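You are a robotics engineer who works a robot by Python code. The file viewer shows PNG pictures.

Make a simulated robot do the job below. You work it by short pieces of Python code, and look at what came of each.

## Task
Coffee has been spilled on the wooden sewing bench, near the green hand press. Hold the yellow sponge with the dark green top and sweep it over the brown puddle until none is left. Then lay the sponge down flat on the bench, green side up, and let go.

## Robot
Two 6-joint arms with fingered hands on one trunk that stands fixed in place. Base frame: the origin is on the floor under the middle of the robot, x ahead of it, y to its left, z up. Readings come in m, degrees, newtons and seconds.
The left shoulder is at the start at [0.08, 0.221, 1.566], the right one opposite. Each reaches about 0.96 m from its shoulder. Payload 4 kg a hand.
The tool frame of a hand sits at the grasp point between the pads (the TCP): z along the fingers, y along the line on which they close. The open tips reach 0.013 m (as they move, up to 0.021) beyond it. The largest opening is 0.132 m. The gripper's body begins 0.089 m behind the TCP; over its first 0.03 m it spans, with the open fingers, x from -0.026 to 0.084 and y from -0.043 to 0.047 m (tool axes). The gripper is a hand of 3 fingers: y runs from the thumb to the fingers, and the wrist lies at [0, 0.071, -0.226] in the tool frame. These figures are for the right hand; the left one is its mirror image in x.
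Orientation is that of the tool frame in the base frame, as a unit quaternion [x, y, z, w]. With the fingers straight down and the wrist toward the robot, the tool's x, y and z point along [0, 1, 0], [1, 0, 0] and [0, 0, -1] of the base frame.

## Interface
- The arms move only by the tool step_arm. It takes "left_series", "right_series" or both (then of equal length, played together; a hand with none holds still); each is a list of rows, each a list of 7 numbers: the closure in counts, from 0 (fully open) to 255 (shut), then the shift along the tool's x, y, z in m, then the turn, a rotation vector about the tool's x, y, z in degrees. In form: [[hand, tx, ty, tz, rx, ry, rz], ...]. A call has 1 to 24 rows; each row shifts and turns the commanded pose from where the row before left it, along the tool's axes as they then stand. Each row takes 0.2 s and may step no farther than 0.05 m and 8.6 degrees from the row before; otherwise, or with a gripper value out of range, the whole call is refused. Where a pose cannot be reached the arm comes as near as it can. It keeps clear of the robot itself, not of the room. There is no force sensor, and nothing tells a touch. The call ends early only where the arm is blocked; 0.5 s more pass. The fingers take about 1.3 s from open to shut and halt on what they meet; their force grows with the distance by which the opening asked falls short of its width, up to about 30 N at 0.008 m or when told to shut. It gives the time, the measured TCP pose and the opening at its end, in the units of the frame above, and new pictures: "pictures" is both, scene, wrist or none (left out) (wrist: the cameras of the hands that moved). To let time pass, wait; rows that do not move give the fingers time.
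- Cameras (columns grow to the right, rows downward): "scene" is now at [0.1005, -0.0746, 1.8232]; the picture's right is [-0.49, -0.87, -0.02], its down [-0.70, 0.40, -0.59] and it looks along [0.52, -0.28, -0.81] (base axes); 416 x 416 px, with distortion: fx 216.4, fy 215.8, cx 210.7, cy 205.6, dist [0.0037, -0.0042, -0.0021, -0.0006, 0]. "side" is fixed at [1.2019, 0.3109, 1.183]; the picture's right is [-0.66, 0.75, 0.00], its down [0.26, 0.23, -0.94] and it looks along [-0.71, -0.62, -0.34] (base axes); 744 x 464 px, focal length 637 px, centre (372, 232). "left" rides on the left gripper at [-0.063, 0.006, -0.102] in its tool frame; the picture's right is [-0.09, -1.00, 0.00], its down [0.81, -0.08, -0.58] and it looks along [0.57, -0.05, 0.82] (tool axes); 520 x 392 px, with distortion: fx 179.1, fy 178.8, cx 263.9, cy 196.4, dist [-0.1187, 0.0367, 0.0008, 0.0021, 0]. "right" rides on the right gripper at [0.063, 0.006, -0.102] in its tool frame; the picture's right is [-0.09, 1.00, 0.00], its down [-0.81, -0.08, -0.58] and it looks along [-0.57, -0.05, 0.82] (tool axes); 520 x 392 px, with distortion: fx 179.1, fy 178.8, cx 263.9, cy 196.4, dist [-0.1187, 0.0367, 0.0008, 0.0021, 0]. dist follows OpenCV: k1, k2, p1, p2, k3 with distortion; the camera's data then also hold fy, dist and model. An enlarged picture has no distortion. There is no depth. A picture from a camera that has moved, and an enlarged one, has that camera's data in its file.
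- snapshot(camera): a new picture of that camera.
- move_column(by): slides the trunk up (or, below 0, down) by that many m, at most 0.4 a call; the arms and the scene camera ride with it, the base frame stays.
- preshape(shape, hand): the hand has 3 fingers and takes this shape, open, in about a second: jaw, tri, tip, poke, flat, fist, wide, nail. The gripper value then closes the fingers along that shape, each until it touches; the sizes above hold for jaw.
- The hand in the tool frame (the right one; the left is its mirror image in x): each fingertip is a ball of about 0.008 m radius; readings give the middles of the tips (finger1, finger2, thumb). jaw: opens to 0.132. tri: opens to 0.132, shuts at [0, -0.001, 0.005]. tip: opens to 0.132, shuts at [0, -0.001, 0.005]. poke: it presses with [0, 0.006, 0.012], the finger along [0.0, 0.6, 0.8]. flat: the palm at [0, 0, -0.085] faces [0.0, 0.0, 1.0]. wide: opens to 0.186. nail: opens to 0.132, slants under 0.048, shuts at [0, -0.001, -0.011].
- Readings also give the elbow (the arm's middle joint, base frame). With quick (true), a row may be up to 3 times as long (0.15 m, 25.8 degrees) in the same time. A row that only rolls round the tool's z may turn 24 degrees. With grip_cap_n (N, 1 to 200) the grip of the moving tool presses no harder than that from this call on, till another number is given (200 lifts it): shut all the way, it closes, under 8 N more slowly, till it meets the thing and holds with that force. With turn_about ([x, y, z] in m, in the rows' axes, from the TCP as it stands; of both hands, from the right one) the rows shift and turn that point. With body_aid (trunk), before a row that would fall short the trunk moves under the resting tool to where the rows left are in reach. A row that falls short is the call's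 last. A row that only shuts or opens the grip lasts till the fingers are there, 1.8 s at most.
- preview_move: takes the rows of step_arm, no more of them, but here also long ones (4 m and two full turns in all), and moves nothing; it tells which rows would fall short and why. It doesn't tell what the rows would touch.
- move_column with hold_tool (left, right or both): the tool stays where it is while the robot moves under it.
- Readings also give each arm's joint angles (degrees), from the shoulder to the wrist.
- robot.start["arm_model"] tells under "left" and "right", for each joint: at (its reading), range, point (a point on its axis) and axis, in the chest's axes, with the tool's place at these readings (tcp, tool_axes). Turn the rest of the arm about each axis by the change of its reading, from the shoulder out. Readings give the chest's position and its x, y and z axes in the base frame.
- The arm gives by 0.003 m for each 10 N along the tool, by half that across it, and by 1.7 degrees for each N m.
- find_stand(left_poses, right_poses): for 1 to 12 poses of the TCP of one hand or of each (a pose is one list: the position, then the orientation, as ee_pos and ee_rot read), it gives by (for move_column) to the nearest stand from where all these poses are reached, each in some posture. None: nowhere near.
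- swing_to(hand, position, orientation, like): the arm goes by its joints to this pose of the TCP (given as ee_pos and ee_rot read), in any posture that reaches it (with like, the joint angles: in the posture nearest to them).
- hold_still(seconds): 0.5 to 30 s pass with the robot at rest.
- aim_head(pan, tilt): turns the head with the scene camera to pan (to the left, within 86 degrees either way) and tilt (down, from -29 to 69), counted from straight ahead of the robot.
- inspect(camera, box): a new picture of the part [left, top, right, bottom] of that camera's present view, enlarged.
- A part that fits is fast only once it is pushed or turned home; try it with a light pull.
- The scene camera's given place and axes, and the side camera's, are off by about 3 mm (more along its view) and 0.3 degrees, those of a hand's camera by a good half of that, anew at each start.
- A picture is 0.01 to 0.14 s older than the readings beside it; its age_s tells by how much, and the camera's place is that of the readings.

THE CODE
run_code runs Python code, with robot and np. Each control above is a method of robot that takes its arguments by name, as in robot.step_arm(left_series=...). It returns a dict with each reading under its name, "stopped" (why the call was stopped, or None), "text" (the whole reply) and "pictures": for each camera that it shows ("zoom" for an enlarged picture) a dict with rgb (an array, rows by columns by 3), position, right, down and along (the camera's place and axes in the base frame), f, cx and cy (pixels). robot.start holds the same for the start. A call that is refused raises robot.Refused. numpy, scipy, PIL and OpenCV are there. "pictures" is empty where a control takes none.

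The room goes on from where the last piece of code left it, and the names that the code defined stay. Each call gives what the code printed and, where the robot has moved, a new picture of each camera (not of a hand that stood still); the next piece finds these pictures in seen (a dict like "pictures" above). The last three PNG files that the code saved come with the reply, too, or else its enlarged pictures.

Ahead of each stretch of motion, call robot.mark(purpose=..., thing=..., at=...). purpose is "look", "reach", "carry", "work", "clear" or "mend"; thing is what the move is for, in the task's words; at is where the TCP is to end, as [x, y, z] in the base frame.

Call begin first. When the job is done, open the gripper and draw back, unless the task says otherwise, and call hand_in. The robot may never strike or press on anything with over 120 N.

Request:
begin()

```text
The code runs in /workdir/runs/start0.
time: 0.0
left_ee_pos: [0.5624, 0.0608, 0.9355]
left_ee_rot: [0.707, 0.707, 0.001, -0.001]
left_opening: 0.1319
left_shape: jaw
left_fingertips: [[-0.0111, 0.0739, 0.0049], [0.012, 0.0745, 0.0051], [-0.0004, -0.0753, 0.0038]]
left_joint angles: [-14.0, 34.7, 0.0, 41.1, 10.7, -114.3, 14.6]
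left_elbow: [0.3185, 0.1593, 1.2809]
right_ee_pos: [0.532, -0.4301, 0.9339]
right_ee_rot: [0.706, 0.708, 0.005, 0.006]
right_opening: 0.1319
right_shape: jaw
right_fingertips: [[0.0116, 0.074, 0.005], [-0.0121, 0.0735, 0.0042], [0.0006, -0.075, 0.0043]]
right_joint angles: [19.6, 29.1, 0.0, 52.4, -15.1, -117.7, -22.0]
right_elbow: [0.2826, -0.2943, 1.256]
trunk travel left (down, up): [-0.819, 0.021]
chest position: [0.0048, -0.0336, 1.5694]
chest axes: [[1.0, 0.0001, -0.0032], [0.0, 0.9998, 0.021], [0.0032, -0.021, 0.9998]]
head pan, tilt: [-29.3, 53.0]
at 0 s; pictures: scene, right, left, side
```

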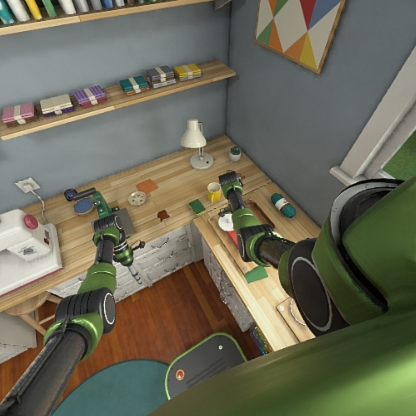

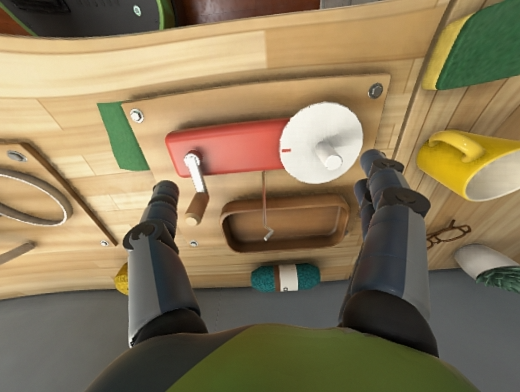

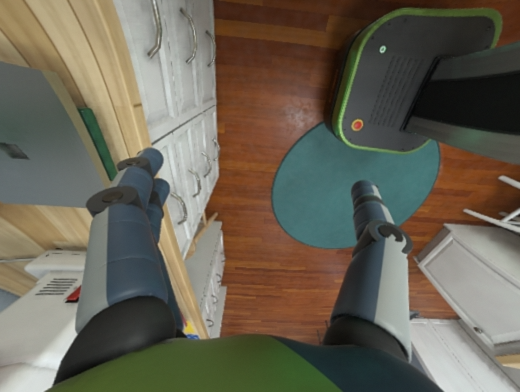

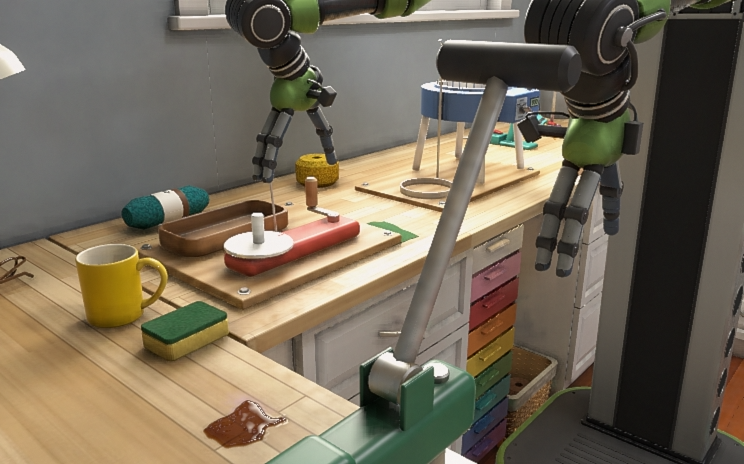

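```python
import json
print(robot.start.keys())
for k,v in robot.start['pictures'].items():
    print(k,{a:(b if a!='rgb' else b.shape) for a,b in v.items()})
print(robot.start['arm_model'])
z1=robot.inspect(camera='scene',box=[130,160,240,270])
z2=robot.inspect(camera='side',box=[60,230,320,464])
for z in (z1,z2):
    print({a:(b if a!='rgb' else b.shape) for a,b in z['pictures']['zoom'].items()})
```

```text
dict_keys(['stopped', 'text', 'time', 'left_ee_pos', 'left_ee_rot', 'left_opening', 'left_shape', 'left_fingertips', 'left_joint angles', 'left_elbow', 'right_ee_pos', 'right_ee_rot', 'right_opening', 'right_shape', 'right_fingertips', 'right_joint angles', 'right_elbow', 'trunk travel left (down, up)', 'chest position', 'chest axes', 'head pan, tilt', 'pictures', 'arm_model'])
scene {'position': array([ 0.1005, -0.0746,  1.8232]), 'right': array([-0.4891, -0.872 , -0.0168]), 'down': array([-0.6983,  0.403 , -0.5916]), 'along': array([ 0.5227, -0.2777, -0.8061]), 'f': 216.4, 'cx': 210.7, 'cy': 205.6, 'fy': 215.8, 'dist': array([ 0.0037, -0.0042, -0.0021, -0.0006,  0.    ]), 'model': 'radial', 'age_s': 0.043, 'rgb': (416, 416, 3)}
right {'position': array([ 0.5378, -0.3688,  1.0372]), 'right': array([ 0.9959, -0.0899,  0.0146]), 'down': array([-0.0818, -0.8124,  0.5774]), 'along': array([-0.0401, -0.5762, -0.8164]), 'f': 179.1, 'cx': 263.9, 'cy': 196.4, 'fy': 178.8, 'dist': array([-0.1187,  0.0367,  0.0008,  0.0021,  0.    ]), 'model': 'radial', 'age_s': 0.019, 'rgb': (392, 520, 3)}
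left {'position': array([ 0.569 , -0.003 ,  1.0377]), 'right': array([-0.9958, -0.0919,  0.0021]), 'down': array([-0.0739,  0.8137,  0.5766]), 'along': array([-0.0546,  0.574 , -0.817 ]), 'f': 179.1, 'cx': 263.9, 'cy': 196.4, 'fy': 178.8, 'dist': array([-0.1187,  0.0367,  0.0008,  0.0021,  0.    ]), 'model': 'radial', 'age_s': 0.033, 'rgb': (392, 520, 3)}
side {'position': array([1.2019, 0.3109, 1.183 ]), 'right': array([-0.6576,  0.7534,  0.    ]), 'down': array([ 0.2593,  0.2263, -0.9389]), 'along': array([-0.7074, -0.6174, -0.3442]), 'f': 637.4, 'cx': 372.0, 'cy': 232.0, 'age_s': 0.05, 'rgb': (464, 744, 3)}
{'left': {'at': [-13.95, 34.7, 0.0, 41.08, 10.69, -114.27, 14.55], 'range': [[-107.0, 107.0], [-66.0, 124.0], [0.0, 0.0], [2.0, 147.0], [-164.0, 164.0], [-115.0, 115.0], [-172.0, 172.0]], 'point': [[0.0747, 0.2558, 0.096], [0.075, 0.2537, -0.0076], [0.1375, 0.2363, -0.0996], [0.3134, 0.1886, -0.2922], [0.4075, 0.164, -0.3551], [0.6265, 0.1084, -0.4104], [0.5818, 0.1062, -0.4642]], 'axis': [[-0.0032, 0.021, 0.9998], [-0.2412, -0.9703, 0.0196], [0.0, 0.0, 0.0], [-0.2412, -0.9703, 0.0196], [-0.9415, 0.2389, 0.2377], [-0.1934, -0.9606, 0.1994], [0.6385, 0.0311, 0.769]], 'slides': [False, False, False, False, False, False, False], 'tcp': [0.557, 0.0993, -0.6362], 'tool_axes': [[0.0, 0.9992, -0.0404], [1.0, 0.0002, 0.0055], [0.0055, -0.0404, -0.9992]]}, 'right': {'at': [19.59, 29.06, 0.0, 52.41, -15.07, -117.67, -22.0], 'range': [[-107.0, 107.0], [-66.0, 124.0], [0.0, 0.0], [2.0, 147.0], [-164.0, 164.0], [-115.0, 115.0], [-172.0, 172.0]], 'point': [[0.0747, -0.1857, 0.1053], [0.075, -0.1879, 0.0017], [0.1268, -0.2083, -0.0961], [0.2788, -0.2666, -0.3055], [0.3757, -0.3021, -0.3582], [0.5924, -0.3799, -0.3904], [0.5486, -0.3825, -0.4448]], 'axis': [[0.0032, -0.021, -0.9998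], [-0.3353, -0.9419, 0.0187], [0.0, 0.0, 0.0], [-0.3353, -0.9419, 0.0187], [0.9321, -0.3346, -0.1384], [-0.2883, -0.917, 0.2756], [-0.6269, -0.0368, -0.7782]], 'slides': [False, False, False, False, False, False, False], 'tcp': [0.5264, -0.3902, -0.6171], 'tool_axes': [[-0.0039, 0.999, -0.0441], [0.9998, 0.0048, 0.0203], [0.0205, -0.0441, -0.9988]]}}
{'position': array([ 0.1005, -0.0746,  1.8232]), 'right': array([-0.4891, -0.872 , -0.0168]), 'down': array([-0.6983,  0.403 , -0.5916]), 'along': array([ 0.5227, -0.2777, -0.8061]), 'f': 815.6, 'cx': 304.7, 'cy': 172.1, 'age_s': 0.043, 'rgb': (416, 416, 3)}
{'position': array([1.2019, 0.3109, 1.183 ]), 'right': array([-0.6576,  0.7534,  0.    ]), 'down': array([ 0.2593,  0.2263, -0.9389]), 'along': array([-0.7074, -0.6174, -0.3442]), 'f': 1263.9, 'cx': 732.9, 'cy': 4.0, 'age_s': 0.05, 'rgb': (464, 744, 3)}
at 0 s; pictures: 002_zoom.png, 003_zoom.png
```

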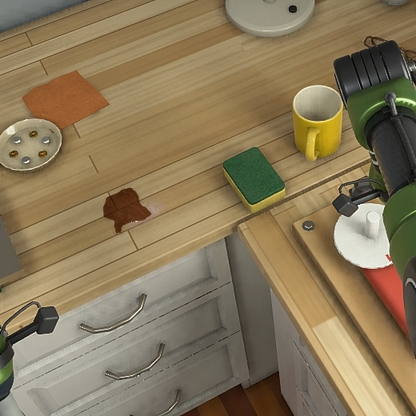

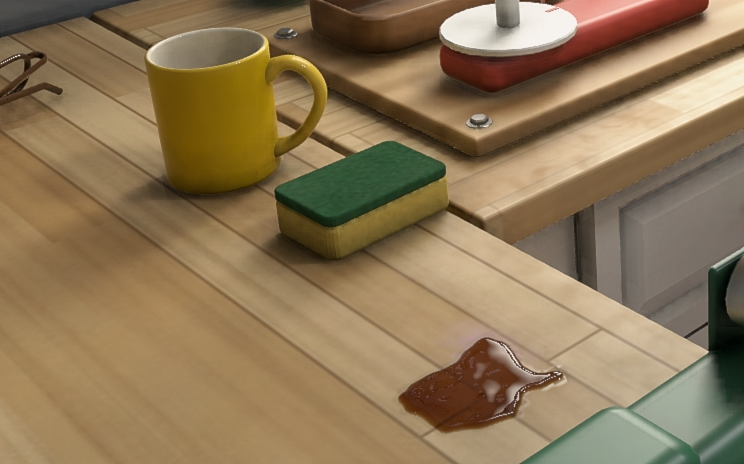

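```python
za=robot.inspect(camera='scene',box=[178,188,218,228])['pictures']['zoom']
zb=robot.inspect(camera='scene',box=[145,195,185,235])['pictures']['zoom']
zc=robot.inspect(camera='side',box=[125,285,245,370])['pictures']['zoom']
from PIL import Image
def save(z,name,s=2):
    im=Image.fromarray(z['rgb']); im=im.resize((int(im.width*s),int(im.height*s)),Image.LANCZOS); im.save(name)
save(za,'a.png');save(zb,'b.png');save(zc,'c.png',1.5)
```

```text
at 0 s; pictures: a.png, b.png, c.png
```

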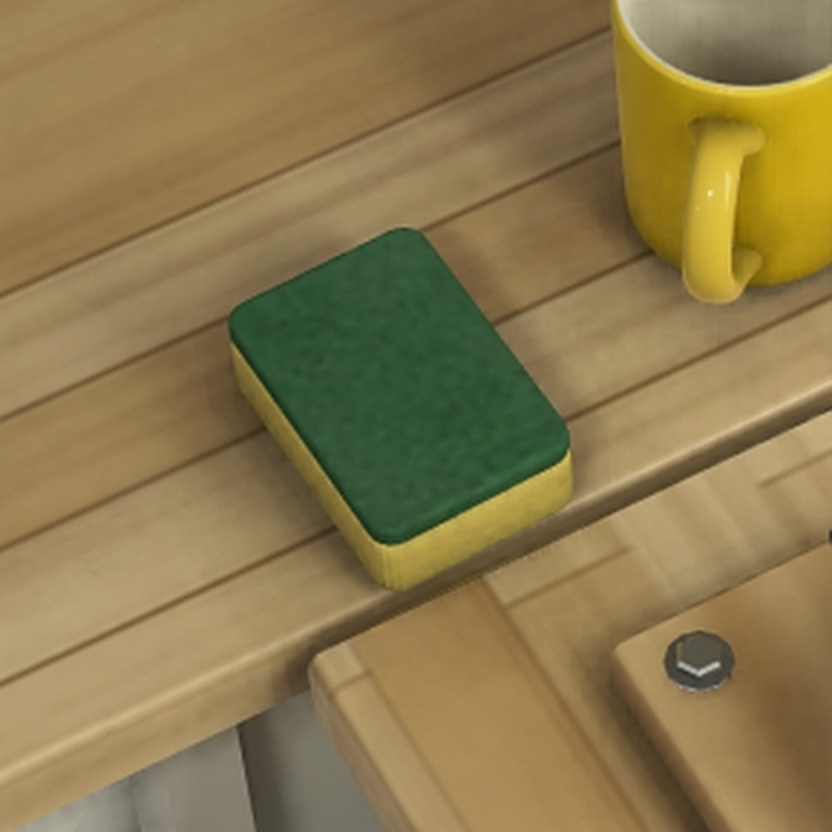

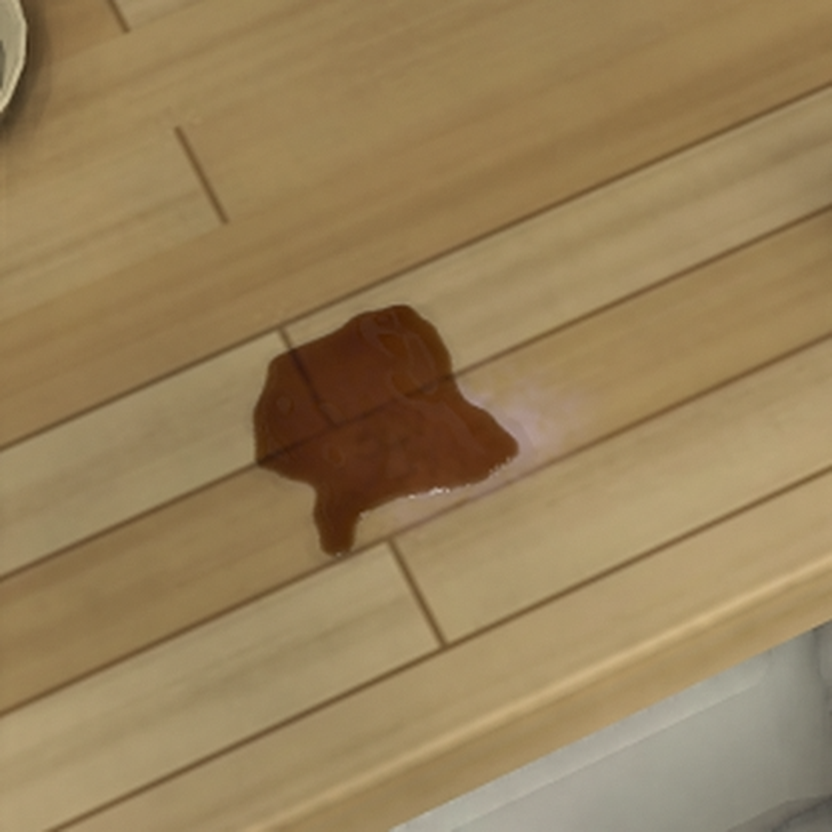

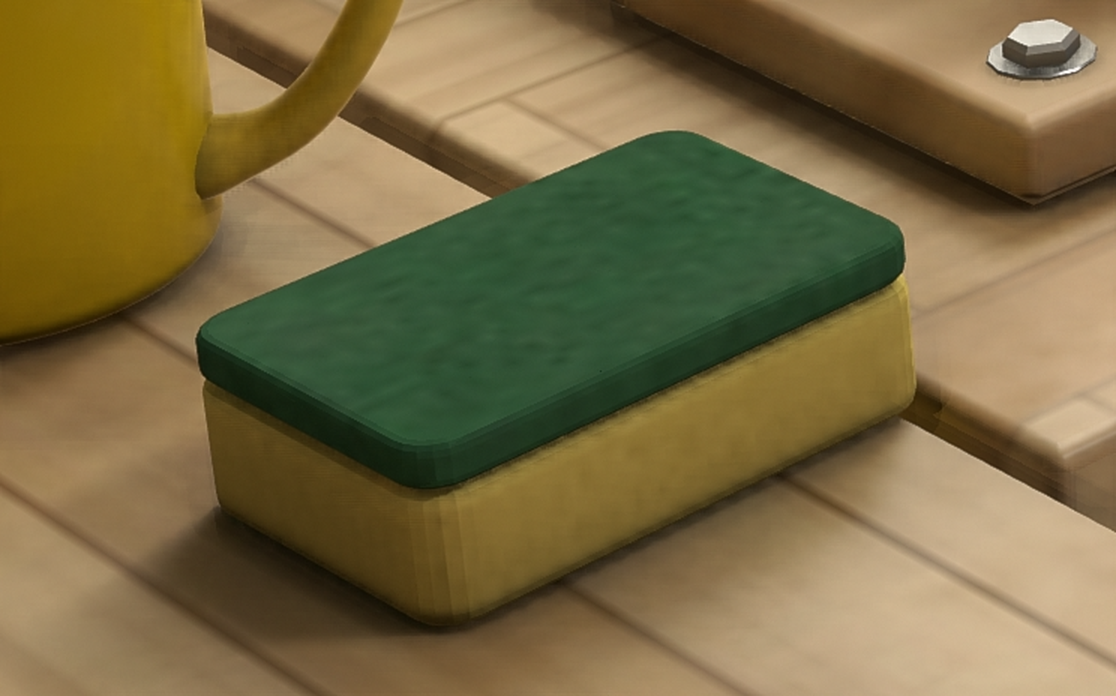

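```python
import cv2
def ray(c,u,v,s=1):
    u=(u+0.5)/s-0.5; v=(v+0.5)/s-0.5
    if 'dist' in c:
        K=np.array([[c['f'],0,c['cx']],[0,c.get('fy',c['f']),c['cy']],[0,0,1]])
        x,y=cv2.undistortPointsIter(np.array([[[u,v]]],float),K,np.array(c['dist'],float),None,None,(3,100,1e-9))[0,0]
    else:
        x=(u-c['cx'])/c['f']; y=(v-c['cy'])/c['f']
    d=c['along']+x*c['right']+y*c['down']
    return np.array(c['position']),d/np.linalg.norm(d)
def tri(*rs):
    A=np.zeros((3,3));b=np.zeros(3)
    for o,d in rs:
        M=np.eye(3)-np.outer(d,d);A+=M;b+=M@o
    p=np.linalg.solve(A,b)
    return p,[round(float(np.linalg.norm(np.cross(p-o,d))),4) for o,d in rs]
def onz(r,z):
    o,d=r; return o+d*(z-o[2])/d[2]
def proj(c,p,s=1):
    q=np.array(p)-c['position']; q=np.array([q@c['right'],q@c['down'],q@c['along']])
    K=np.array([[c['f'],0,c['cx']],[0,c.get('fy',c['f']),c['cy']],[0,0,1]])
    uv=cv2.projectPoints(q[None],np.zeros(3),np.zeros(3),K,np.array(c.get('dist',np.zeros(5)),float))[0][0,0]
    return (uv+0.5)*s-0.5
np.set_printoptions(precision=4,suppress=True)
Z1=z1['pictures']['zoom'];Z2=z2['pictures']['zoom']
for n,a,c in [('A',(221,313),(425,455)),('B',(411,217),(182,328)),('C',(579,444),(675,120)),('D',(386,548),(921,232)),('bolt',(698,654),(1042,35))]:
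    print(n,tri(ray(za,*a,2),ray(zc,*c,1.5)))
for n,a,c in [('spur',(338,555),(565,377)),('corner',(518,450),(487,338)),('T',(391,541),(549,362)),('T2',(444,647),(603,329)),('T3',(281,328),(422,437))]:
    print(n,tri(ray(zb,*a,2),ray(Z2,*c)))
print('mug rim',tri(ray(Z1,317,103),ray(Z2,207,48)))
```

```text
A (array([ 0.8508, -0.3241,  0.7927]), [0.0006, 0.0006])
B (array([ 0.8541, -0.3874,  0.793 ]), [0.0009, 0.0009])
C (array([ 0.7596, -0.3922,  0.7918]), [0.0, 0.0])
D (array([ 0.7562, -0.3293,  0.7907]), [0.0001, 0.0001])
bolt (array([ 0.6862, -0.389 ,  0.7829]), [0.0007, 0.0007])
spur (array([ 0.8315, -0.1343,  0.7594]), [0.0013, 0.0013])
corner (array([ 0.838 , -0.1921,  0.7609]), [0.001, 0.001])
T (array([ 0.8286, -0.1496,  0.7598]), [0.0005, 0.0005])
T2 (array([ 0.7885, -0.1491,  0.7605]), [0.0006, 0.0006])
T3 (array([ 0.9123, -0.1494,  0.7607]), [0.0003, 0.0003])
mug rim (array([ 0.8341, -0.4895,  0.8567]), [0.0006, 0.0006])
at 0 s; pictures: none, as the robot has not moved
```

```python
from scipy.spatial.transform import Rotation as Rot
from scipy.optimize import least_squares
def Rtool(pitch,yaw=0,roll=0):
    R0=np.array([[1,0,0],[0,-1,0],[0,0,-1]],float).T  # cols: x,y,z
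    return Rot.from_euler('z',yaw,degrees=True)*Rot.from_euler('x',roll,degrees=True)*Rot.from_euler('y',-pitch,degrees=True)*Rot.from_matrix(R0)
print(Rtool(30).as_matrix())
for pitch in (10,15,20,25,30,35,40,45):
    q=list(Rtool(pitch,3).as_quat())
    poses=[[0.805,-0.358,0.782]+q,[0.80,-0.358,0.86]+q,[0.875,-0.24,0.782]+q,[0.875,-0.09,0.782]+q,[0.875,-0.09,0.82]+q]
    r=robot.find_stand(right_poses=poses)
    print(pitch,r['text'])
# puddle outline
im=cv2.cvtColor(zb['rgb'],cv2.COLOR_RGB2HSV)
m=((im[...,0]<14)&(im[...,1]>150)).astype(np.uint8)
cs,_=cv2.findContours(m,cv2.RETR_EXTERNAL,cv2.CHAIN_APPROX_SIMPLE)
c=max(cs,key=cv2.contourArea)[:,0]
pud=np.array([onz(ray(zb,u,v),0.7605) for u,v in c])
print(pud.min(0),pud.max(0),pud.mean(0))
zs=robot.inspect(camera='scene',box=[50,160,190,300])['pictures']['zoom'];save(zs,'a.png')
zt=robot.inspect(camera='scene',box=[190,140,330,280])['pictures']['zoom'];save(zt,'b.png')
```

```text
[[ 0.866  0.     0.5  ]
 [ 0.    -1.     0.   ]
 [ 0.5    0.    -0.866]]
10 by: None
15 by: None
20 by: None
25 by: None
30 by: None
35 by: -0.6
40 by: -0.6
45 by: -0.6
[ 0.8345 -0.1928  0.7605] [ 0.9047 -0.1283  0.7605] [ 0.8678 -0.1616  0.7605]
at 0 s; pictures: scene, side, a.png, b.png
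```

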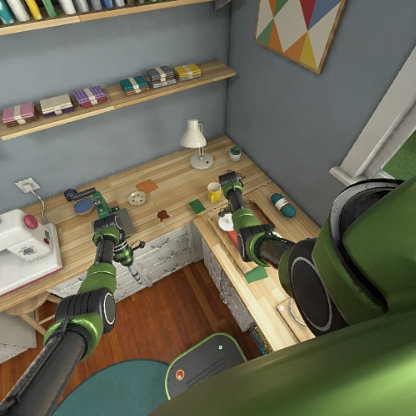

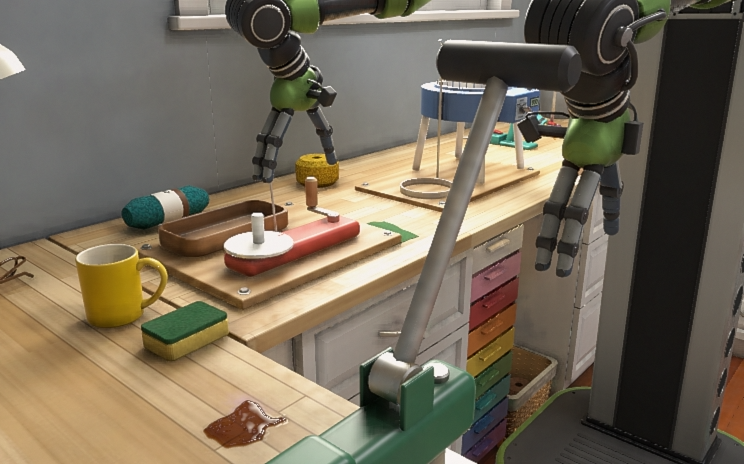

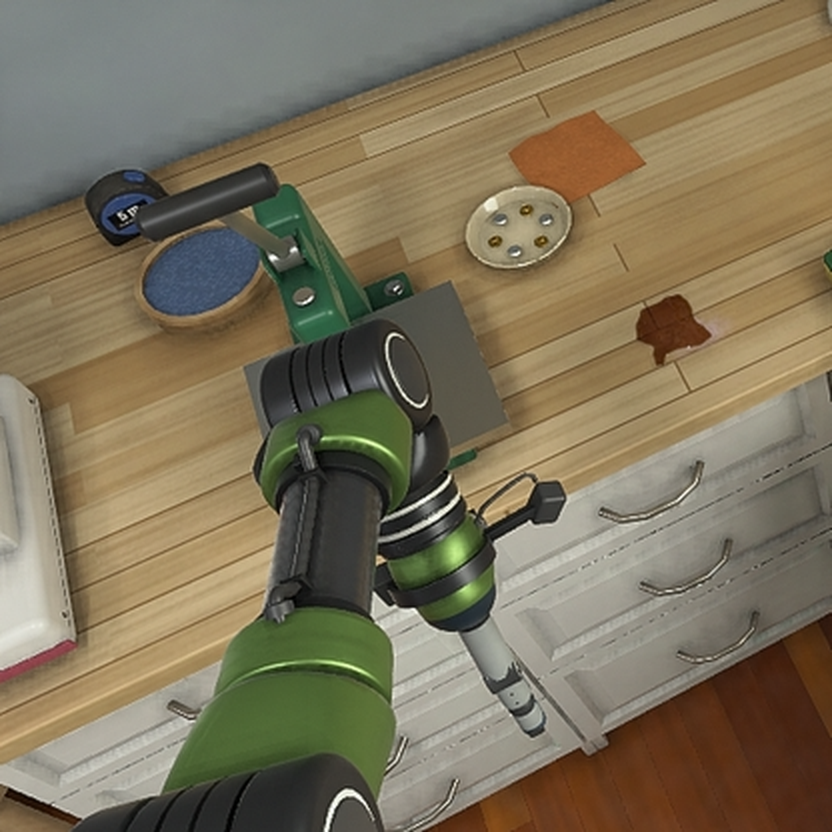

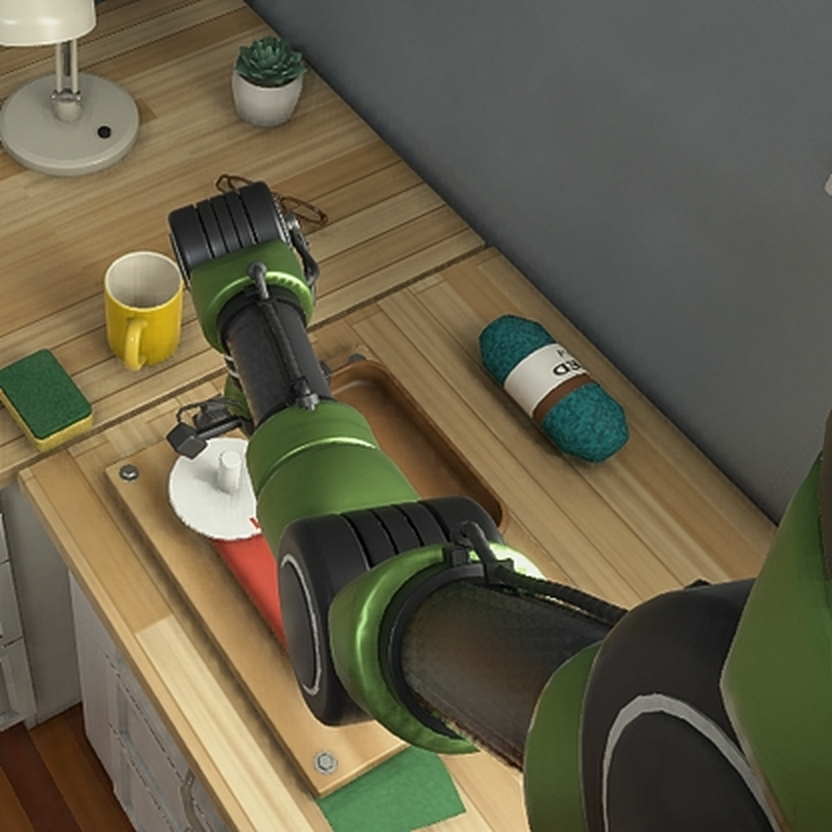

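```python
AM=robot.start['arm_model']
CH0=np.array(robot.start['chest position']);CA=np.array(robot.start['chest axes']).T
def fk(q,side='right',ch=CH0,ca=CA,pts=False):
    m=AM[side];R=np.eye(3);t=np.zeros(3);P=[]
    for i in range(7):
        a=np.array(m['axis'][i]);p=np.array(m['point'][i])
        P.append(ch+ca@(R@p+t))
        if np.linalg.norm(a)<.5: continue
        Ri=Rot.from_rotvec(a/np.linalg.norm(a)*np.radians(q[i]-m['at'][i])).as_matrix()
        t=R@(p-Ri@p)+t;R=R@Ri
    pos=ch+ca@(R@np.array(m['tcp'])+t);Rm=ca@R@np.array(m['tool_axes']).T
    return (pos,Rm,P) if pts else (pos,Rm)
print(fk(AM['right']['at'],pts=True))
idx=[0,1,3,4,5,6]
def ik(pos,R,q0,dz=0,side='right',ch=None,ca=CA):
    m=AM[side];lo=np.array(m['range'])[idx,0]-0;hi=np.array(m['range'])[idx,1]
    c=(CH0+[0,0,dz]) if ch is None else ch
    def f(x):
        q=np.zeros(7);q[idx]=x
        p,Rm=fk(q,side,c,ca)
        return np.r_[(p-pos),0.2*(Rot.from_matrix(Rm)*R.inv()).as_rotvec()]
    s=least_squares(f,np.clip(np.array(q0,float)[idx],lo+1e-3,hi-1e-3),bounds=(lo,hi))
    q=np.zeros(7);q[idx]=s.x
    return q,np.linalg.norm(s.fun)
q0=AM['right']['at']
for pitch in (30,35,40,45,50):
  for dz in (-0.25,-0.3,-0.35,-0.4,-0.45,-0.5):
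    out=[]
    for p in ([0.805,-0.358,0.782],[0.868,-0.16,0.782],[0.868,-0.09,0.782]):
        best=min((ik(np.array(p),Rtool(pitch,3),s,dz) for s in ([20,60,0,30,-60,-60,30],[20,60,0,30,60,60,30],q0)),key=lambda x:round(x[1],4))
        out.append(f"{np.round(best[0]).astype(int)} {best[1]:.3f}")
    print(pitch,dz,*out)
```

```text
(array([ 0.5292, -0.4107,  0.9425]), array([[-0.004 ,  0.9999,  0.0173],
       [ 0.9997,  0.0045, -0.0231],
       [-0.0231,  0.0172, -0.9996]]), [array([ 0.0798, -0.2215,  1.6705]), array([ 0.0798, -0.2215,  1.5669]), array([ 0.1313, -0.2398,  1.4685]), array([ 0.2826, -0.2937,  1.2575]), array([ 0.3794, -0.3281,  1.2037]), array([ 0.596 , -0.4052,  1.1692]), array([ 0.552 , -0.4066,  1.1149])])
30 -0.25 [ 19  56   0  12  52 -67  37] 0.011 [  1  57   0  12  54 -51  47] 0.032 [ -5  57   0  12  55 -47  50] 0.034
30 -0.3 [ 19  52   0  29  49 -78  47] 0.000 [  1  61   0  12  52 -56  51] 0.014 [ -5  61   0  12  51 -52  55] 0.016
30 -0.35 [ 19  49   0  43  48 -85  56] 0.000 [  1  63   0  17  49 -63  58] 0.000 [ -5  65   0  12  49 -57  60] 0.001
30 -0.4 [ 19  49   0  51  48 -91  62] 0.000 [  1  57   0  36  44 -73  69] 0.000 [ -5  58   0  34  43 -68  73] 0.000
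30 -0.45 [ 19  51   0  57  48 -95  67] 0.000 [  1  57   0  44  43 -79  75] 0.000 [ -5  58   0  43  41 -74  79] 0.000
30 -0.5 [ 19  53   0  60  49 -99  72] 0.000 [  1  59   0  48  42 -83  79] 0.000 [ -5  60   0  47  40 -79  83] 0.000
35 -0.25 [ 19  55   0  12  56 -66  31] 0.004 [  1  56   0  12  58 -49  41] 0.024 [ -5  56   0  12  58 -45  45] 0.026
35 -0.3 [ 20  47   0  37  51 -77  45] 0.000 [  1  60   0  12  55 -55  46] 0.005 [ -5  60   0  12  55 -50  50] 0.007
35 -0.35 [ 20  45   0  49  50 -84  53] 0.000 [  1  53   0  34  48 -65  60] 0.000 [ -5  54   0  32  47 -60  64] 0.000
35 -0.4 [ 20  46   0  57  50 -89  59] 0.000 [  1  52   0  45  45 -72  67] 0.000 [ -5  53   0  43  43 -67  72] 0.000
35 -0.45 [ 20  47   0  62  50 -93  65] 0.000 [  1  53   0  51  44 -77  73] 0.000 [ -5  53   0  50  41 -73  77] 0.000
35 -0.5 [ 20  50   0  65  50 -97  69] 0.000 [  1  55   0  55  43 -82  77] 0.000 [ -5  55   0  54  40 -78  81] 0.000
40 -0.25 [ 20  51   0  18  59 -67  28] 0.000 [  1  55   0  12  62 -48  35] 0.018 [ -5  55   0  12  63 -43  38] 0.020
40 -0.3 [ 20  43   0  42  54 -76  42] 0.000 [  1  54   0  21  56 -55  45] 0.000 [ -5  56   0  17  57 -49  47] 0.000
40 -0.35 [ 20  42   0  53  53 -82  50] 0.000 [  1  48   0  41  49 -63  58] 0.000 [ -5  49   0  40  47 -58  62] 0.000
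40 -0.4 [ 20  42   0  61  52 -86  56] 0.000 [  1  48   0  50  47 -69  65] 0.000 [ -5  48   0  50  44 -65  69] 0.000
40 -0.45 [ 20  44   0  66  52 -91  62] 0.000 [  1  49   0  57  45 -75  71] 0.000 [ -5  49   0  56  42 -70  75] 0.000
40 -0.5 [ 20  47   0  70  52 -95  67] 0.000 [  1  51   0  61  44 -79  75] 0.000 [ -5  52   0  60  41 -75  79] 0.000
45 -0.25 [ 21  46   0  26  61 -67  26] 0.000 [  1  53   0  12  67 -46  28] 0.013 [ -5  53   0  12  68 -41  30] 0.015
45 -0.3 [ 21  40   0  46  57 -74  38] 0.000 [  2  48   0  31  57 -54  43] 0.000 [ -5  49   0  29  57 -49  46] 0.000
45 -0.35 [ 21  39   0  56  55 -79  46] 0.000 [  2  45   0  46  51 -61  54] 0.000 [ -5  45   0  45  49 -56  59] 0.000
45 -0.4 [ 21  39   0  64  54 -84  53] 0.000 [  2  44   0  55  48 -67  62] 0.000 [ -5  45   0  54  45 -62  66] 0.000
45 -0.45 [ 21  41   0  69  54 -88  58] 0.000 [  2  46   0  61  46 -72  67] 0.000 [ -5  46   0  60  43 -67  72] 0.000
45 -0.5 [ 21  44   0  73  54 -92  64] 0.000 [  2  48   0  65  45 -76  72] 0.000 [ -5  48   0  65  41 -72  76] 0.000
50 -0.25 [ 21  43   0  29  65 -66  21] 0.000 [  1  52   0  12  73 -45  20] 0.010 [ -5  52   0  12  74 -39  22] 0.012
50 -0.3 [ 21  38   0  48  60 -72  33] 0.000 [  2  45   0  35  61 -52  38] 0.000 [ -5  45   0  34  60 -46  42] 0.000
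50 -0.35 [ 21  36   0  58  58 -77  42] 0.000 [  2  42   0  49  54 -58  50] 0.000 [ -5  42   0  48  52 -53  54] 0.000
50 -0.4 [ 21  37   0  66  57 -81  48] 0.000 [  2  41   0  58  50 -63  58] 0.000 [ -5  42   0  57  47 -58  62] 0.000
50 -0.45 [ 21  38   0  72  56 -85  55] 0.000 [  2  42   0  64  48 -68  64] 0.000 [ -5  43   0  63  44 -64  68] 0.000
50 -0.5 [ 21  41   0  76  56 -89  60] 0.000 [  2  45   0  69  46 -73  69] 0.000 [ -5  45   0  68  42 -69  73] 0.000
at 0 s; pictures: none, as the robot has not moved
```

```python
CA2=CA@CA
def CH(dz): return CA@(CH0+np.array([0,0,dz]))
for s in ('left','right'):
    p,Rm=fk(AM[s]['at'],s,CH(0),CA2);print(p,robot.start[s+'_ee_pos'],np.degrees((Rot.from_matrix(Rm)*Rot.from_quat(robot.start[s+'_ee_rot']).inv()).as_rotvec()))
S=robot.start['pictures']
print('sponge corner by wrist cam', onz(ray(S['right'],436,91),0.792))
print('winder post',tri(ray(zt,230,458,2),ray(S['side'],257,214),ray(S['right'],333,162)))
print('crank knob',tri(ray(S['side'],311,179),ray(S['right'],192,221)))
print('wire top',tri(ray(S['side'],270,180),ray(S['right'],268,234)))
print('mug handle',tri(ray(za,710,190,2),ray(Z2,318,85)))
print('knit board',onz(ray(S['right'],115,245),0.775),onz(ray(S['side'],357,187),0.775),onz(ray(S['side'],445,208),0.775),onz(ray(S['side'],539,172),0.775))
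print('edge',onz(ray(zb,830,570,2),0.76),onz(ray(zb,250,826,2),0.76),onz(ray(zs,0,752,2),0.76))
print('plate',tri(ray(zs,511,426,2),ray(S['left'],46,71)),onz(ray(zs,511,426,2),0.8),onz(ray(zs,450,281,2),0.8))
print('green',tri(ray(zs,475,452,2),ray(S['left'],90,108)))
print('dish',onz(ray(zs,519,228,2),0.77),onz(ray(zs,572,220,2),0.775))
for pitch in (30,35,45):
  for p in ([0.805,-0.358,0.782],[0.868,-0.16,0.782],[0.868,-0.1,0.782]):
    print(pitch,p,robot.find_stand(right_poses=[p+list(Rtool(pitch,3).as_quat())])['text'])
for pitch in (30,33,36):
  for dz in (-0.34,-0.37,-0.4):
    for p in ([0.805,-0.358,0.782],[0.868,-0.1,0.782]):
        q,e=ik(np.array(p),Rtool(pitch,3),[20,60,0,30,60,-60,50],ch=CH(dz),ca=CA2)
        P=fk(q,'right',CH(dz),CA2,True)[2]
        print(pitch,dz,np.round(q),round(e,4),'elbow',P[3],'wrist',P[5])
```

```text
[0.5628 0.0595 0.9333] [0.5624, 0.0608, 0.9355] [-0.0708  0.0513  0.0123]
[ 0.5322 -0.4304  0.932 ] [0.532, -0.4301, 0.9339] [-0.0401  0.0837  0.0761]
sponge corner by wrist cam [ 0.7595 -0.3985  0.792 ]
winder post (array([ 0.6061, -0.4501,  0.866 ]), [0.0016, 0.0014, 0.0022])
crank knob (array([ 0.4365, -0.5074,  0.877 ]), [0.003, 0.003])
wire top (array([ 0.5282, -0.5135,  0.8963]), [0.0058, 0.0058])
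mug handle (array([ 0.7858, -0.4476,  0.8299]), [0.0087, 0.0087])
knit board [ 0.1532 -0.6608  0.775 ] [ 0.1592 -0.645   0.775 ] [ 0.155 -0.402  0.775] [-0.24   -0.3929  0.775 ]
edge [ 0.7588 -0.2529  0.76  ] [ 0.7634 -0.083   0.76  ] [0.7533 0.4728 0.76  ]
plate (array([0.7985, 0.0091, 0.8196]), [0.0005, 0.0005]) [0.812  0.0103 0.8   ] [1.0023 0.0122 0.8   ]
green (array([0.8309, 0.0522, 0.7581]), [0.0002, 0.0002])
dish [ 1.0602 -0.0685  0.77  ] [ 1.038  -0.1206  0.775 ]
30 [0.805, -0.358, 0.782] by: -0.5
30 [0.868, -0.16, 0.782] by: -0.6
30 [0.868, -0.1, 0.782] by: -0.6
35 [0.805, -0.358, 0.782] by: -0.6
35 [0.868, -0.16, 0.782] by: -0.6
35 [0.868, -0.1, 0.782] by: -0.6
45 [0.805, -0.358, 0.782] by: -0.6
45 [0.868, -0.16, 0.782] by: -0.6
45 [0.868, -0.1, 0.782] by: -0.6
30 -0.34 [ 17.  47.   0.  48.  47. -85.  58.] 0.0 elbow [ 0.3679 -0.3317  0.9889] wrist [ 0.6961 -0.4344  0.9773]
30 -0.34 [ -6.  64.   0.  12.  47. -56.  61.] 0.0005 elbow [ 0.4365 -0.2102  1.0939] wrist [ 0.7584 -0.1764  0.9773]
30 -0.37 [ 17.  47.   0.  53.  46. -89.  62.] 0.0 elbow [ 0.3683 -0.3313  0.9596] wrist [ 0.6961 -0.4344  0.9773]
30 -0.37 [ -6.  58.   0.  30.  43. -64.  70.] 0.0 elbow [ 0.4201 -0.2104  1.0256] wrist [ 0.7591 -0.1764  0.9773]
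30 -0.4 [ 17.  47.   0.  57.  46. -92.  65.] 0.0 elbow [ 0.3707 -0.3315  0.9331] wrist [ 0.6961 -0.4344  0.9773]
30 -0.4 [ -6.  57.   0.  37.  41. -69.  75.] 0.0 elbow [ 0.4168 -0.21    0.9893] wrist [ 0.7591 -0.1764  0.9773]
33 -0.34 [ 18.  44.   0.  52.  48. -84.  57.] 0.0 elbow [ 0.3583 -0.3303  0.9772] wrist [ 0.686  -0.435   0.9712]
33 -0.34 [ -6.  56.   0.  28.  45. -59.  65.] 0.0 elbow [ 0.4146 -0.2112  1.0448] wrist [ 0.749  -0.177   0.9712]
33 -0.37 [ 18.  45.   0.  56.  48. -87.  60.] 0.0 elbow [ 0.3591 -0.3299  0.9484] wrist [ 0.686  -0.435   0.9712]
33 -0.37 [ -6.  54.   0.  37.  43. -64.  70.] 0.0 elbow [ 0.4081 -0.211   1.0032] wrist [ 0.749  -0.177   0.9711]
33 -0.4 [ 18.  45.   0.  60.  47. -90.  63.] 0.0 elbow [ 0.3619 -0.3303  0.922 ] wrist [ 0.686  -0.435   0.9712]
33 -0.4 [ -6.  54.   0.  43.  41. -68.  74.] 0.0 elbow [ 0.4065 -0.2104  0.9707] wrist [ 0.749  -0.177   0.9711]
36 -0.34 [ 18.  42.   0.  54.  49. -83.  55.] 0.0 elbow [ 0.3492 -0.3288  0.9668] wrist [ 0.6763 -0.4355  0.9645]
36 -0.34 [ -6.  52.   0.  34.  45. -59.  64.] 0.0 elbow [ 0.4019 -0.2118  1.0227] wrist [ 0.7393 -0.1775  0.9645]
36 -0.37 [ 18.  43.   0.  59.  49. -86.  58.] 0.0 elbow [ 0.3503 -0.3286  0.9382] wrist [ 0.6763 -0.4355  0.9645]
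36 -0.37 [ -6.  51.   0.  42.  43. -63.  69.] 0.0 elbow [ 0.3976 -0.2115  0.986 ] wrist [ 0.7393 -0.1775  0.9645]
36 -0.4 [ 18.  43.   0.  62.  49. -89.  62.] 0.0 elbow [ 0.3533 -0.3291  0.9119] wrist [ 0.6763 -0.4355  0.9645]
36 -0.4 [ -6.  51.   0.  47.  41. -67.  73.] 0.0 elbow [ 0.397  -0.2109  0.9552] wrist [ 0.7393 -0.1775  0.9645]
at 0 s; pictures: scene, side
```

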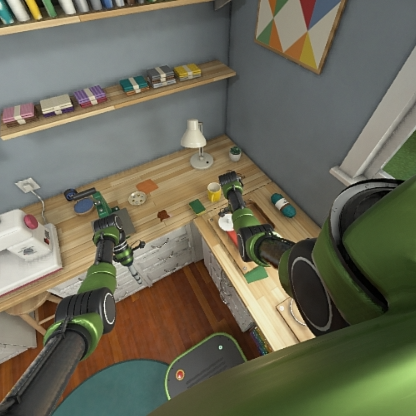

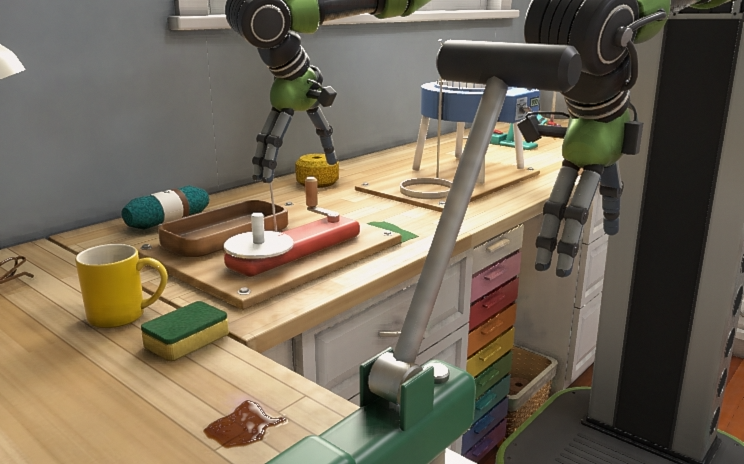

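```python
from scipy.spatial.transform import Slerp
from scipy.interpolate import CubicSpline
def pose(r): return np.array(r['right_ee_pos']),Rot.from_quat(r['right_ee_rot'])
def rows_from(p0,R0,traj):
    rows=[];p,R=np.array(p0),R0
    for (pp,RR,g) in traj:
        t=R.inv().apply(pp-p);rv=np.degrees((R.inv()*RR).as_rotvec())
        rows.append([float(g)]+[float(x) for x in t]+[float(x) for x in rv]);p,R=np.array(pp),RR
    return rows
def ease(n,a=0.25):
    t=(np.arange(n)+0.5)/n;v=np.minimum(1,np.minimum(t,1-t)/a);s=np.cumsum(v);return s/s[-1]
def bez(P,s):
    P=[np.array(x,float) for x in P]
    while len(P)>1:P=[(1-s)*a+s*b for a,b in zip(P[:-1],P[1:])]
    return P[0]
def path(P,R0,R1,g0,g1,n,a=0.25):
    sl=Slerp([0,1],Rot.concatenate([R0,R1]))
    return [(bez(P,s),sl(min(s,1)),round(g0+(g1-g0)*s)) for s in ease(n,a)]
PITCH=32;YAW=2.6
RG=Rtool(PITCH,YAW)
p0,R0=pose(robot.start)
P1=np.array([0.725,-0.36,0.935])
tr=path([p0,[0.60,-0.39,0.98],P1],R0,RG,0,80,16)
rows=rows_from(p0,R0,tr)
print(np.abs(np.array(rows)).max(0),max(np.linalg.norm(r[4:]) for r in rows))
print(robot.preview_move(right_series=rows)['text'])
q=np.array(AM['right']['at'])
for pp,RR,g in tr:
    q,e=ik(pp,RR,q,ch=CH(0),ca=CA2);print(pp,np.round(q),round(e,4))
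for dz in (-0.1,-0.2,-0.3,-0.37):
    q,e=ik(P1,RG,q,ch=CH(dz),ca=CA2);print(dz,np.round(q),round(e,4),fk(q,'right',CH(dz),CA2,True)[2][3])
```

```text
[80.      0.0157  0.0117  0.0125  1.9694  2.0706  7.1045] 7.657615409432185
every row is in reach
right fingertips at the last pose, as now bent (base frame): [[0.74, -0.431, 0.938], [0.72, -0.432, 0.925], [0.723, -0.283, 0.932]]
[ 0.5334 -0.4293  0.9349] [  20.   31.    0.   48.  -14. -115.  -21.] 0.0122
[ 0.5378 -0.4268  0.9376] [  20.   32.    0.   48.  -12. -115.  -19.] 0.0137
[ 0.5453 -0.4227  0.9417] [  21.   33.    0.   47.   -7. -115.  -15.] 0.0151
[ 0.5563 -0.417   0.9467] [  21.   33.    0.   47.   -1. -115.   -9.] 0.015
[ 0.5696 -0.4107  0.9513] [  22.   33.    0.   49.    5. -115.   -2.] 0.0118
[ 0.5837 -0.4045  0.9545] [  22.   32.    0.   52.   12. -115.    4.] 0.005
[ 0.5986 -0.3984  0.9565] [  23.   31.    0.   53.   18. -114.   11.] 0.0
[ 0.6142 -0.3925  0.9572] [  23.   32.    0.   52.   24. -110.   17.] 0.0
[ 0.6307 -0.3868  0.9567] [  23.   32.    0.   51.   29. -105.   22.] 0.0
[ 0.648  -0.3811  0.9549] [  23.   32.    0.   50.   34. -100.   27.] 0.0
[ 0.6661 -0.3756  0.9518] [ 23.  32.   0.  48.  38. -94.  31.] 0.0
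[ 0.6849 -0.3703  0.9475] [ 22.  32.   0.  46.  42. -87.  34.] 0.0
[ 0.7021 -0.3657  0.9426] [ 21.  33.   0.  43.  46. -80.  36.] 0.0
[ 0.7147 -0.3625  0.9386] [ 21.  34.   0.  39.  49. -75.  37.] 0.0
[ 0.7224 -0.3606  0.9359] [ 20.  35.   0.  37.  51. -71.  37.] 0.0
[ 0.725 -0.36   0.935] [ 20.  35.   0.  36.  52. -70.  37.] 0.0
-0.1 [ 20.  29.   0.  64.  48. -84.  54.] 0.0 [ 0.286  -0.3193  1.1502]
-0.2 [ 20.  30.   0.  78.  48. -95.  66.] 0.0 [ 0.2927 -0.3199  1.0555]
-0.3 [  20.   36.    0.   87.   49. -104.   76.] 0.0 [ 0.3182 -0.3275  0.9774]
-0.37 [  20.   41.    0.   90.   51. -110.   83.] 0.0 [ 0.3426 -0.3355  0.9327]
at 0 s; pictures: scene, side
```

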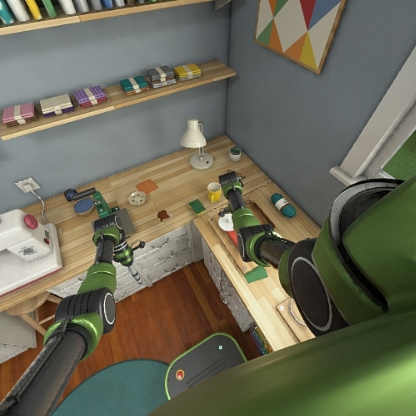

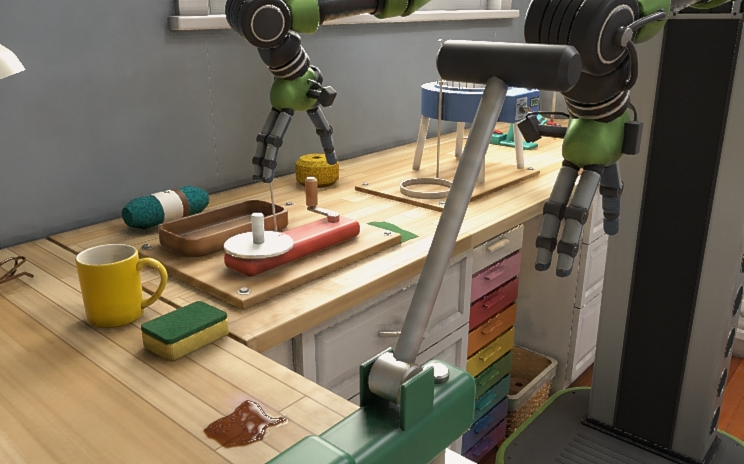

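```python
P1=np.array([0.73,-0.361,0.925])
dR=(R0*Rtool(0,90).inv()).as_rotvec();print(np.degrees(dR))
tr=[]
for s in ease(16):
    R=Rot.from_rotvec(dR*(1-s))*Rot.from_euler('y',-PITCH*(1-(1-s)**1.6),degrees=True)
    R=Rot.from_euler('z',YAW*s,degrees=True)*R*Rtool(0,90*(1-s))
    tr.append((bez([p0,[0.62,-0.39,0.975],P1],s),R,round(80*s)))
rows=rows_from(p0,R0,tr)
print(max(np.linalg.norm(r[4:]) for r in rows),np.degrees((tr[-1][1]*RG.inv()).as_rotvec()))
q=np.array(AM['right']['at'])
for pp,RR,g in tr:
    q,e=ik(pp,RR,q,ch=CH(0),ca=CA2);print(pp,np.round(q),round(e,4))
pv=robot.preview_move(right_series=rows)['text'];print(pv)
if pv.startswith('every row') and max(np.linalg.norm(r[4:]) for r in rows)<8.6:
    robot.mark(purpose='reach',thing='yellow sponge',at=[0.805,-0.358,0.782])
    r=robot.step_arm(right_series=rows);print(r['text'])
```

```text
[-0.081  -0.8914  0.1621]
8.1548988442322 [0. 0. 0.]
[ 0.5338 -0.4293  0.9347] [  20.   30.    0.   49.  -14. -115.  -21.] 0.0118
[ 0.5394 -0.4268  0.9372] [  20.   30.    0.   51.  -12. -115.  -18.] 0.012
[ 0.5487 -0.4227  0.9408] [  20.   29.    0.   54.   -8. -115.  -13.] 0.0111
[ 0.5619 -0.417   0.9451] [  20.   28.    0.   57.   -2. -115.   -7.] 0.007
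[ 0.5774 -0.4107  0.9488] [  21.   27.    0.   60.    4. -115.    1.] 0.0
[ 0.5931 -0.4046  0.9512] [  21.   27.    0.   61.   10. -112.    7.] 0.0
[ 0.6092 -0.3986  0.9523] [  21.   27.    0.   61.   16. -108.   13.] 0.0
[ 0.6255 -0.3928  0.9522] [  21.   27.    0.   60.   21. -104.   19.] 0.0
[ 0.6422 -0.3871  0.9509] [ 21.  27.   0.  58.  26. -99.  24.] 0.0
[ 0.6591 -0.3816  0.9482] [ 21.  28.   0.  55.  31. -93.  28.] 0.0
[ 0.6764 -0.3762  0.9443] [ 21.  29.   0.  52.  36. -88.  31.] 0.0
[ 0.6939 -0.371   0.9391] [ 21.  31.   0.  46.  41. -81.  33.] 0.0
[ 0.7096 -0.3665  0.9336] [ 21.  33.   0.  40.  46. -75.  34.] 0.0
[ 0.7209 -0.3634  0.929 ] [ 20.  36.   0.  34.  50. -71.  34.] 0.0
[ 0.7277 -0.3616  0.926 ] [ 20.  38.   0.  29.  52. -68.  33.] 0.0
[ 0.73  -0.361  0.925] [ 20.  39.   0.  27.  53. -67.  33.] 0.0
right hand would fall short: row 15 (row 15: the arm is stretched; short by 0.008 m and 2.0 degrees; the last pose is in reach with the trunk moved by -0.15 m; with body_aid the robot looks for a place from which the rows are in reach)
right fingertips at the last pose, as now bent (base frame): [[0.745, -0.433, 0.928], [0.725, -0.434, 0.916], [0.728, -0.284, 0.923]]
at 0 s; pictures: scene, side
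```

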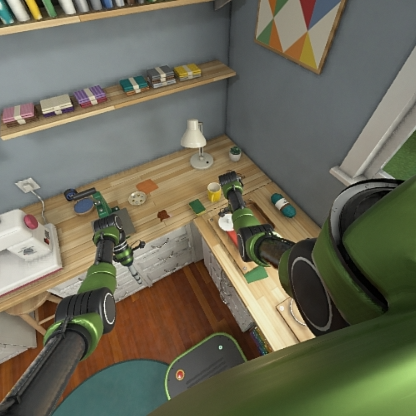

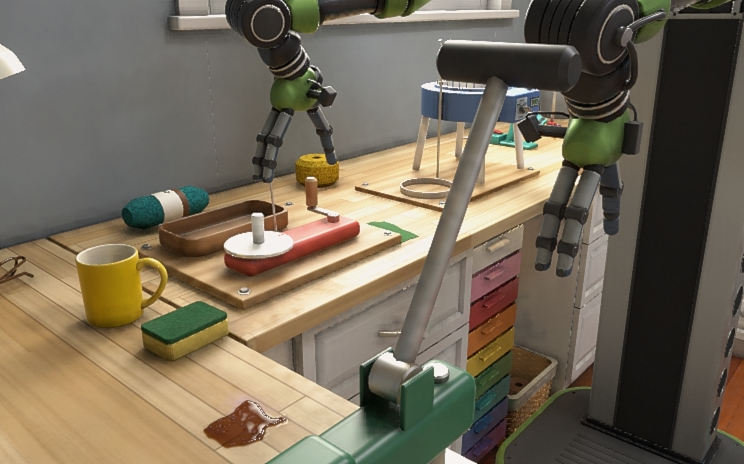

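```python
P1=np.array([0.722,-0.361,0.932])
tr=[]
for s in ease(16):
    R=Rot.from_rotvec(dR*(1-s))*Rot.from_euler('y',-PITCH*(1-(1-s)**1.6),degrees=True)
    R=Rot.from_euler('z',YAW*s,degrees=True)*R*Rtool(0,90*(1-s))
    tr.append((bez([p0,[0.62,-0.39,0.975],P1],s),R,round(80*s)))
rows=rows_from(p0,R0,tr)
pv=robot.preview_move(right_series=rows)['text'];print(pv)
if pv.startswith('every row'):
    robot.mark(purpose='reach',thing='yellow sponge',at=[0.805,-0.358,0.782])
    r=robot.step_arm(right_series=rows);print(r['text'])
```

```text
every row is in reach
right fingertips at the last pose, as now bent (base frame): [[0.737, -0.432, 0.935], [0.717, -0.433, 0.922], [0.719, -0.284, 0.929]]
time: 3.8
left_ee_pos: [0.562, 0.0609, 0.9358]
left_ee_rot: [0.707, 0.707, 0.001, -0.002]
left_opening: 0.1319
left_shape: jaw
left_fingertips: [[-0.0111, 0.0739, 0.0049], [0.012, 0.0745, 0.0051], [-0.0004, -0.0753, 0.0038]]
left_joint angles: [-14.0, 34.6, 0.0, 41.4, 10.7, -114.5, 14.7]
left_elbow: [0.3167, 0.1628, 1.279]
right_ee_pos: [0.7227, -0.3602, 0.9325]
right_ee_rot: [0.961, 0.025, 0.275, -0.009]
right_opening: 0.0906
right_shape: jaw
right_fingertips: [[0.0118, 0.0543, 0.0053], [-0.0123, 0.0545, 0.0055], [0.0003, -0.0553, 0.0037]]
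right_joint angles: [20.3, 35.6, 0.0, 34.4, 52.0, -70.0, 35.4]
right_elbow: [0.3166, -0.3068, 1.2822]
right joints allow a turn about the tool's z of: [100.0, -10.0]
trunk travel left (down, up): [-0.819, 0.021]
chest position: [0.0051, -0.0337, 1.5694]
chest axes: [[1.0, 0.0001, -0.0033], [0.0, 0.9998, 0.0211], [0.0034, -0.0211, 0.9998]]
head pan, tilt: [-29.3, 53.0]
at 4 s; pictures: scene, right, side
```

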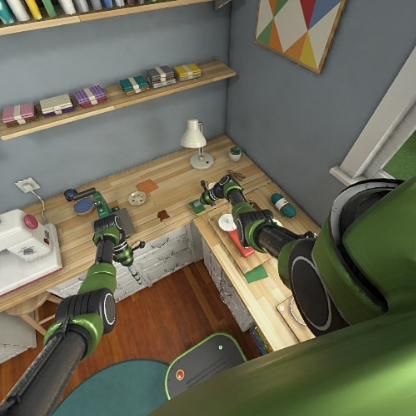

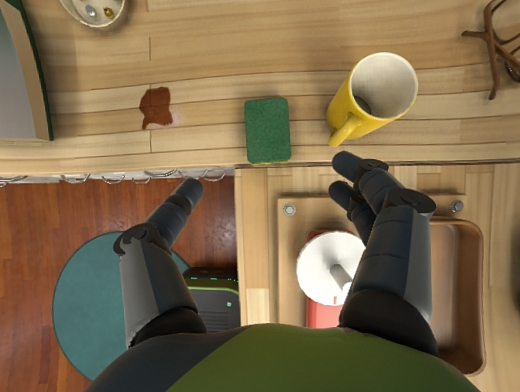

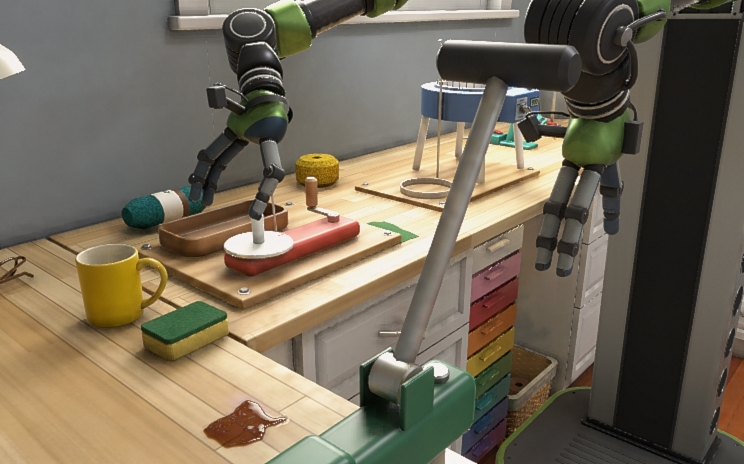

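```python
zw=robot.inspect(camera='right',box=[225,60,395,190])['pictures']['zoom'];save(zw,'a.png')
zh=robot.inspect(camera='side',box=[150,60,330,230])['pictures']['zoom'];save(zh,'b.png',1.5)
print(zw['rgb'].shape,zh['rgb'].shape)
```

```text
(392, 520, 3) (464, 744, 3)
at 4 s; pictures: a.png, b.png
```

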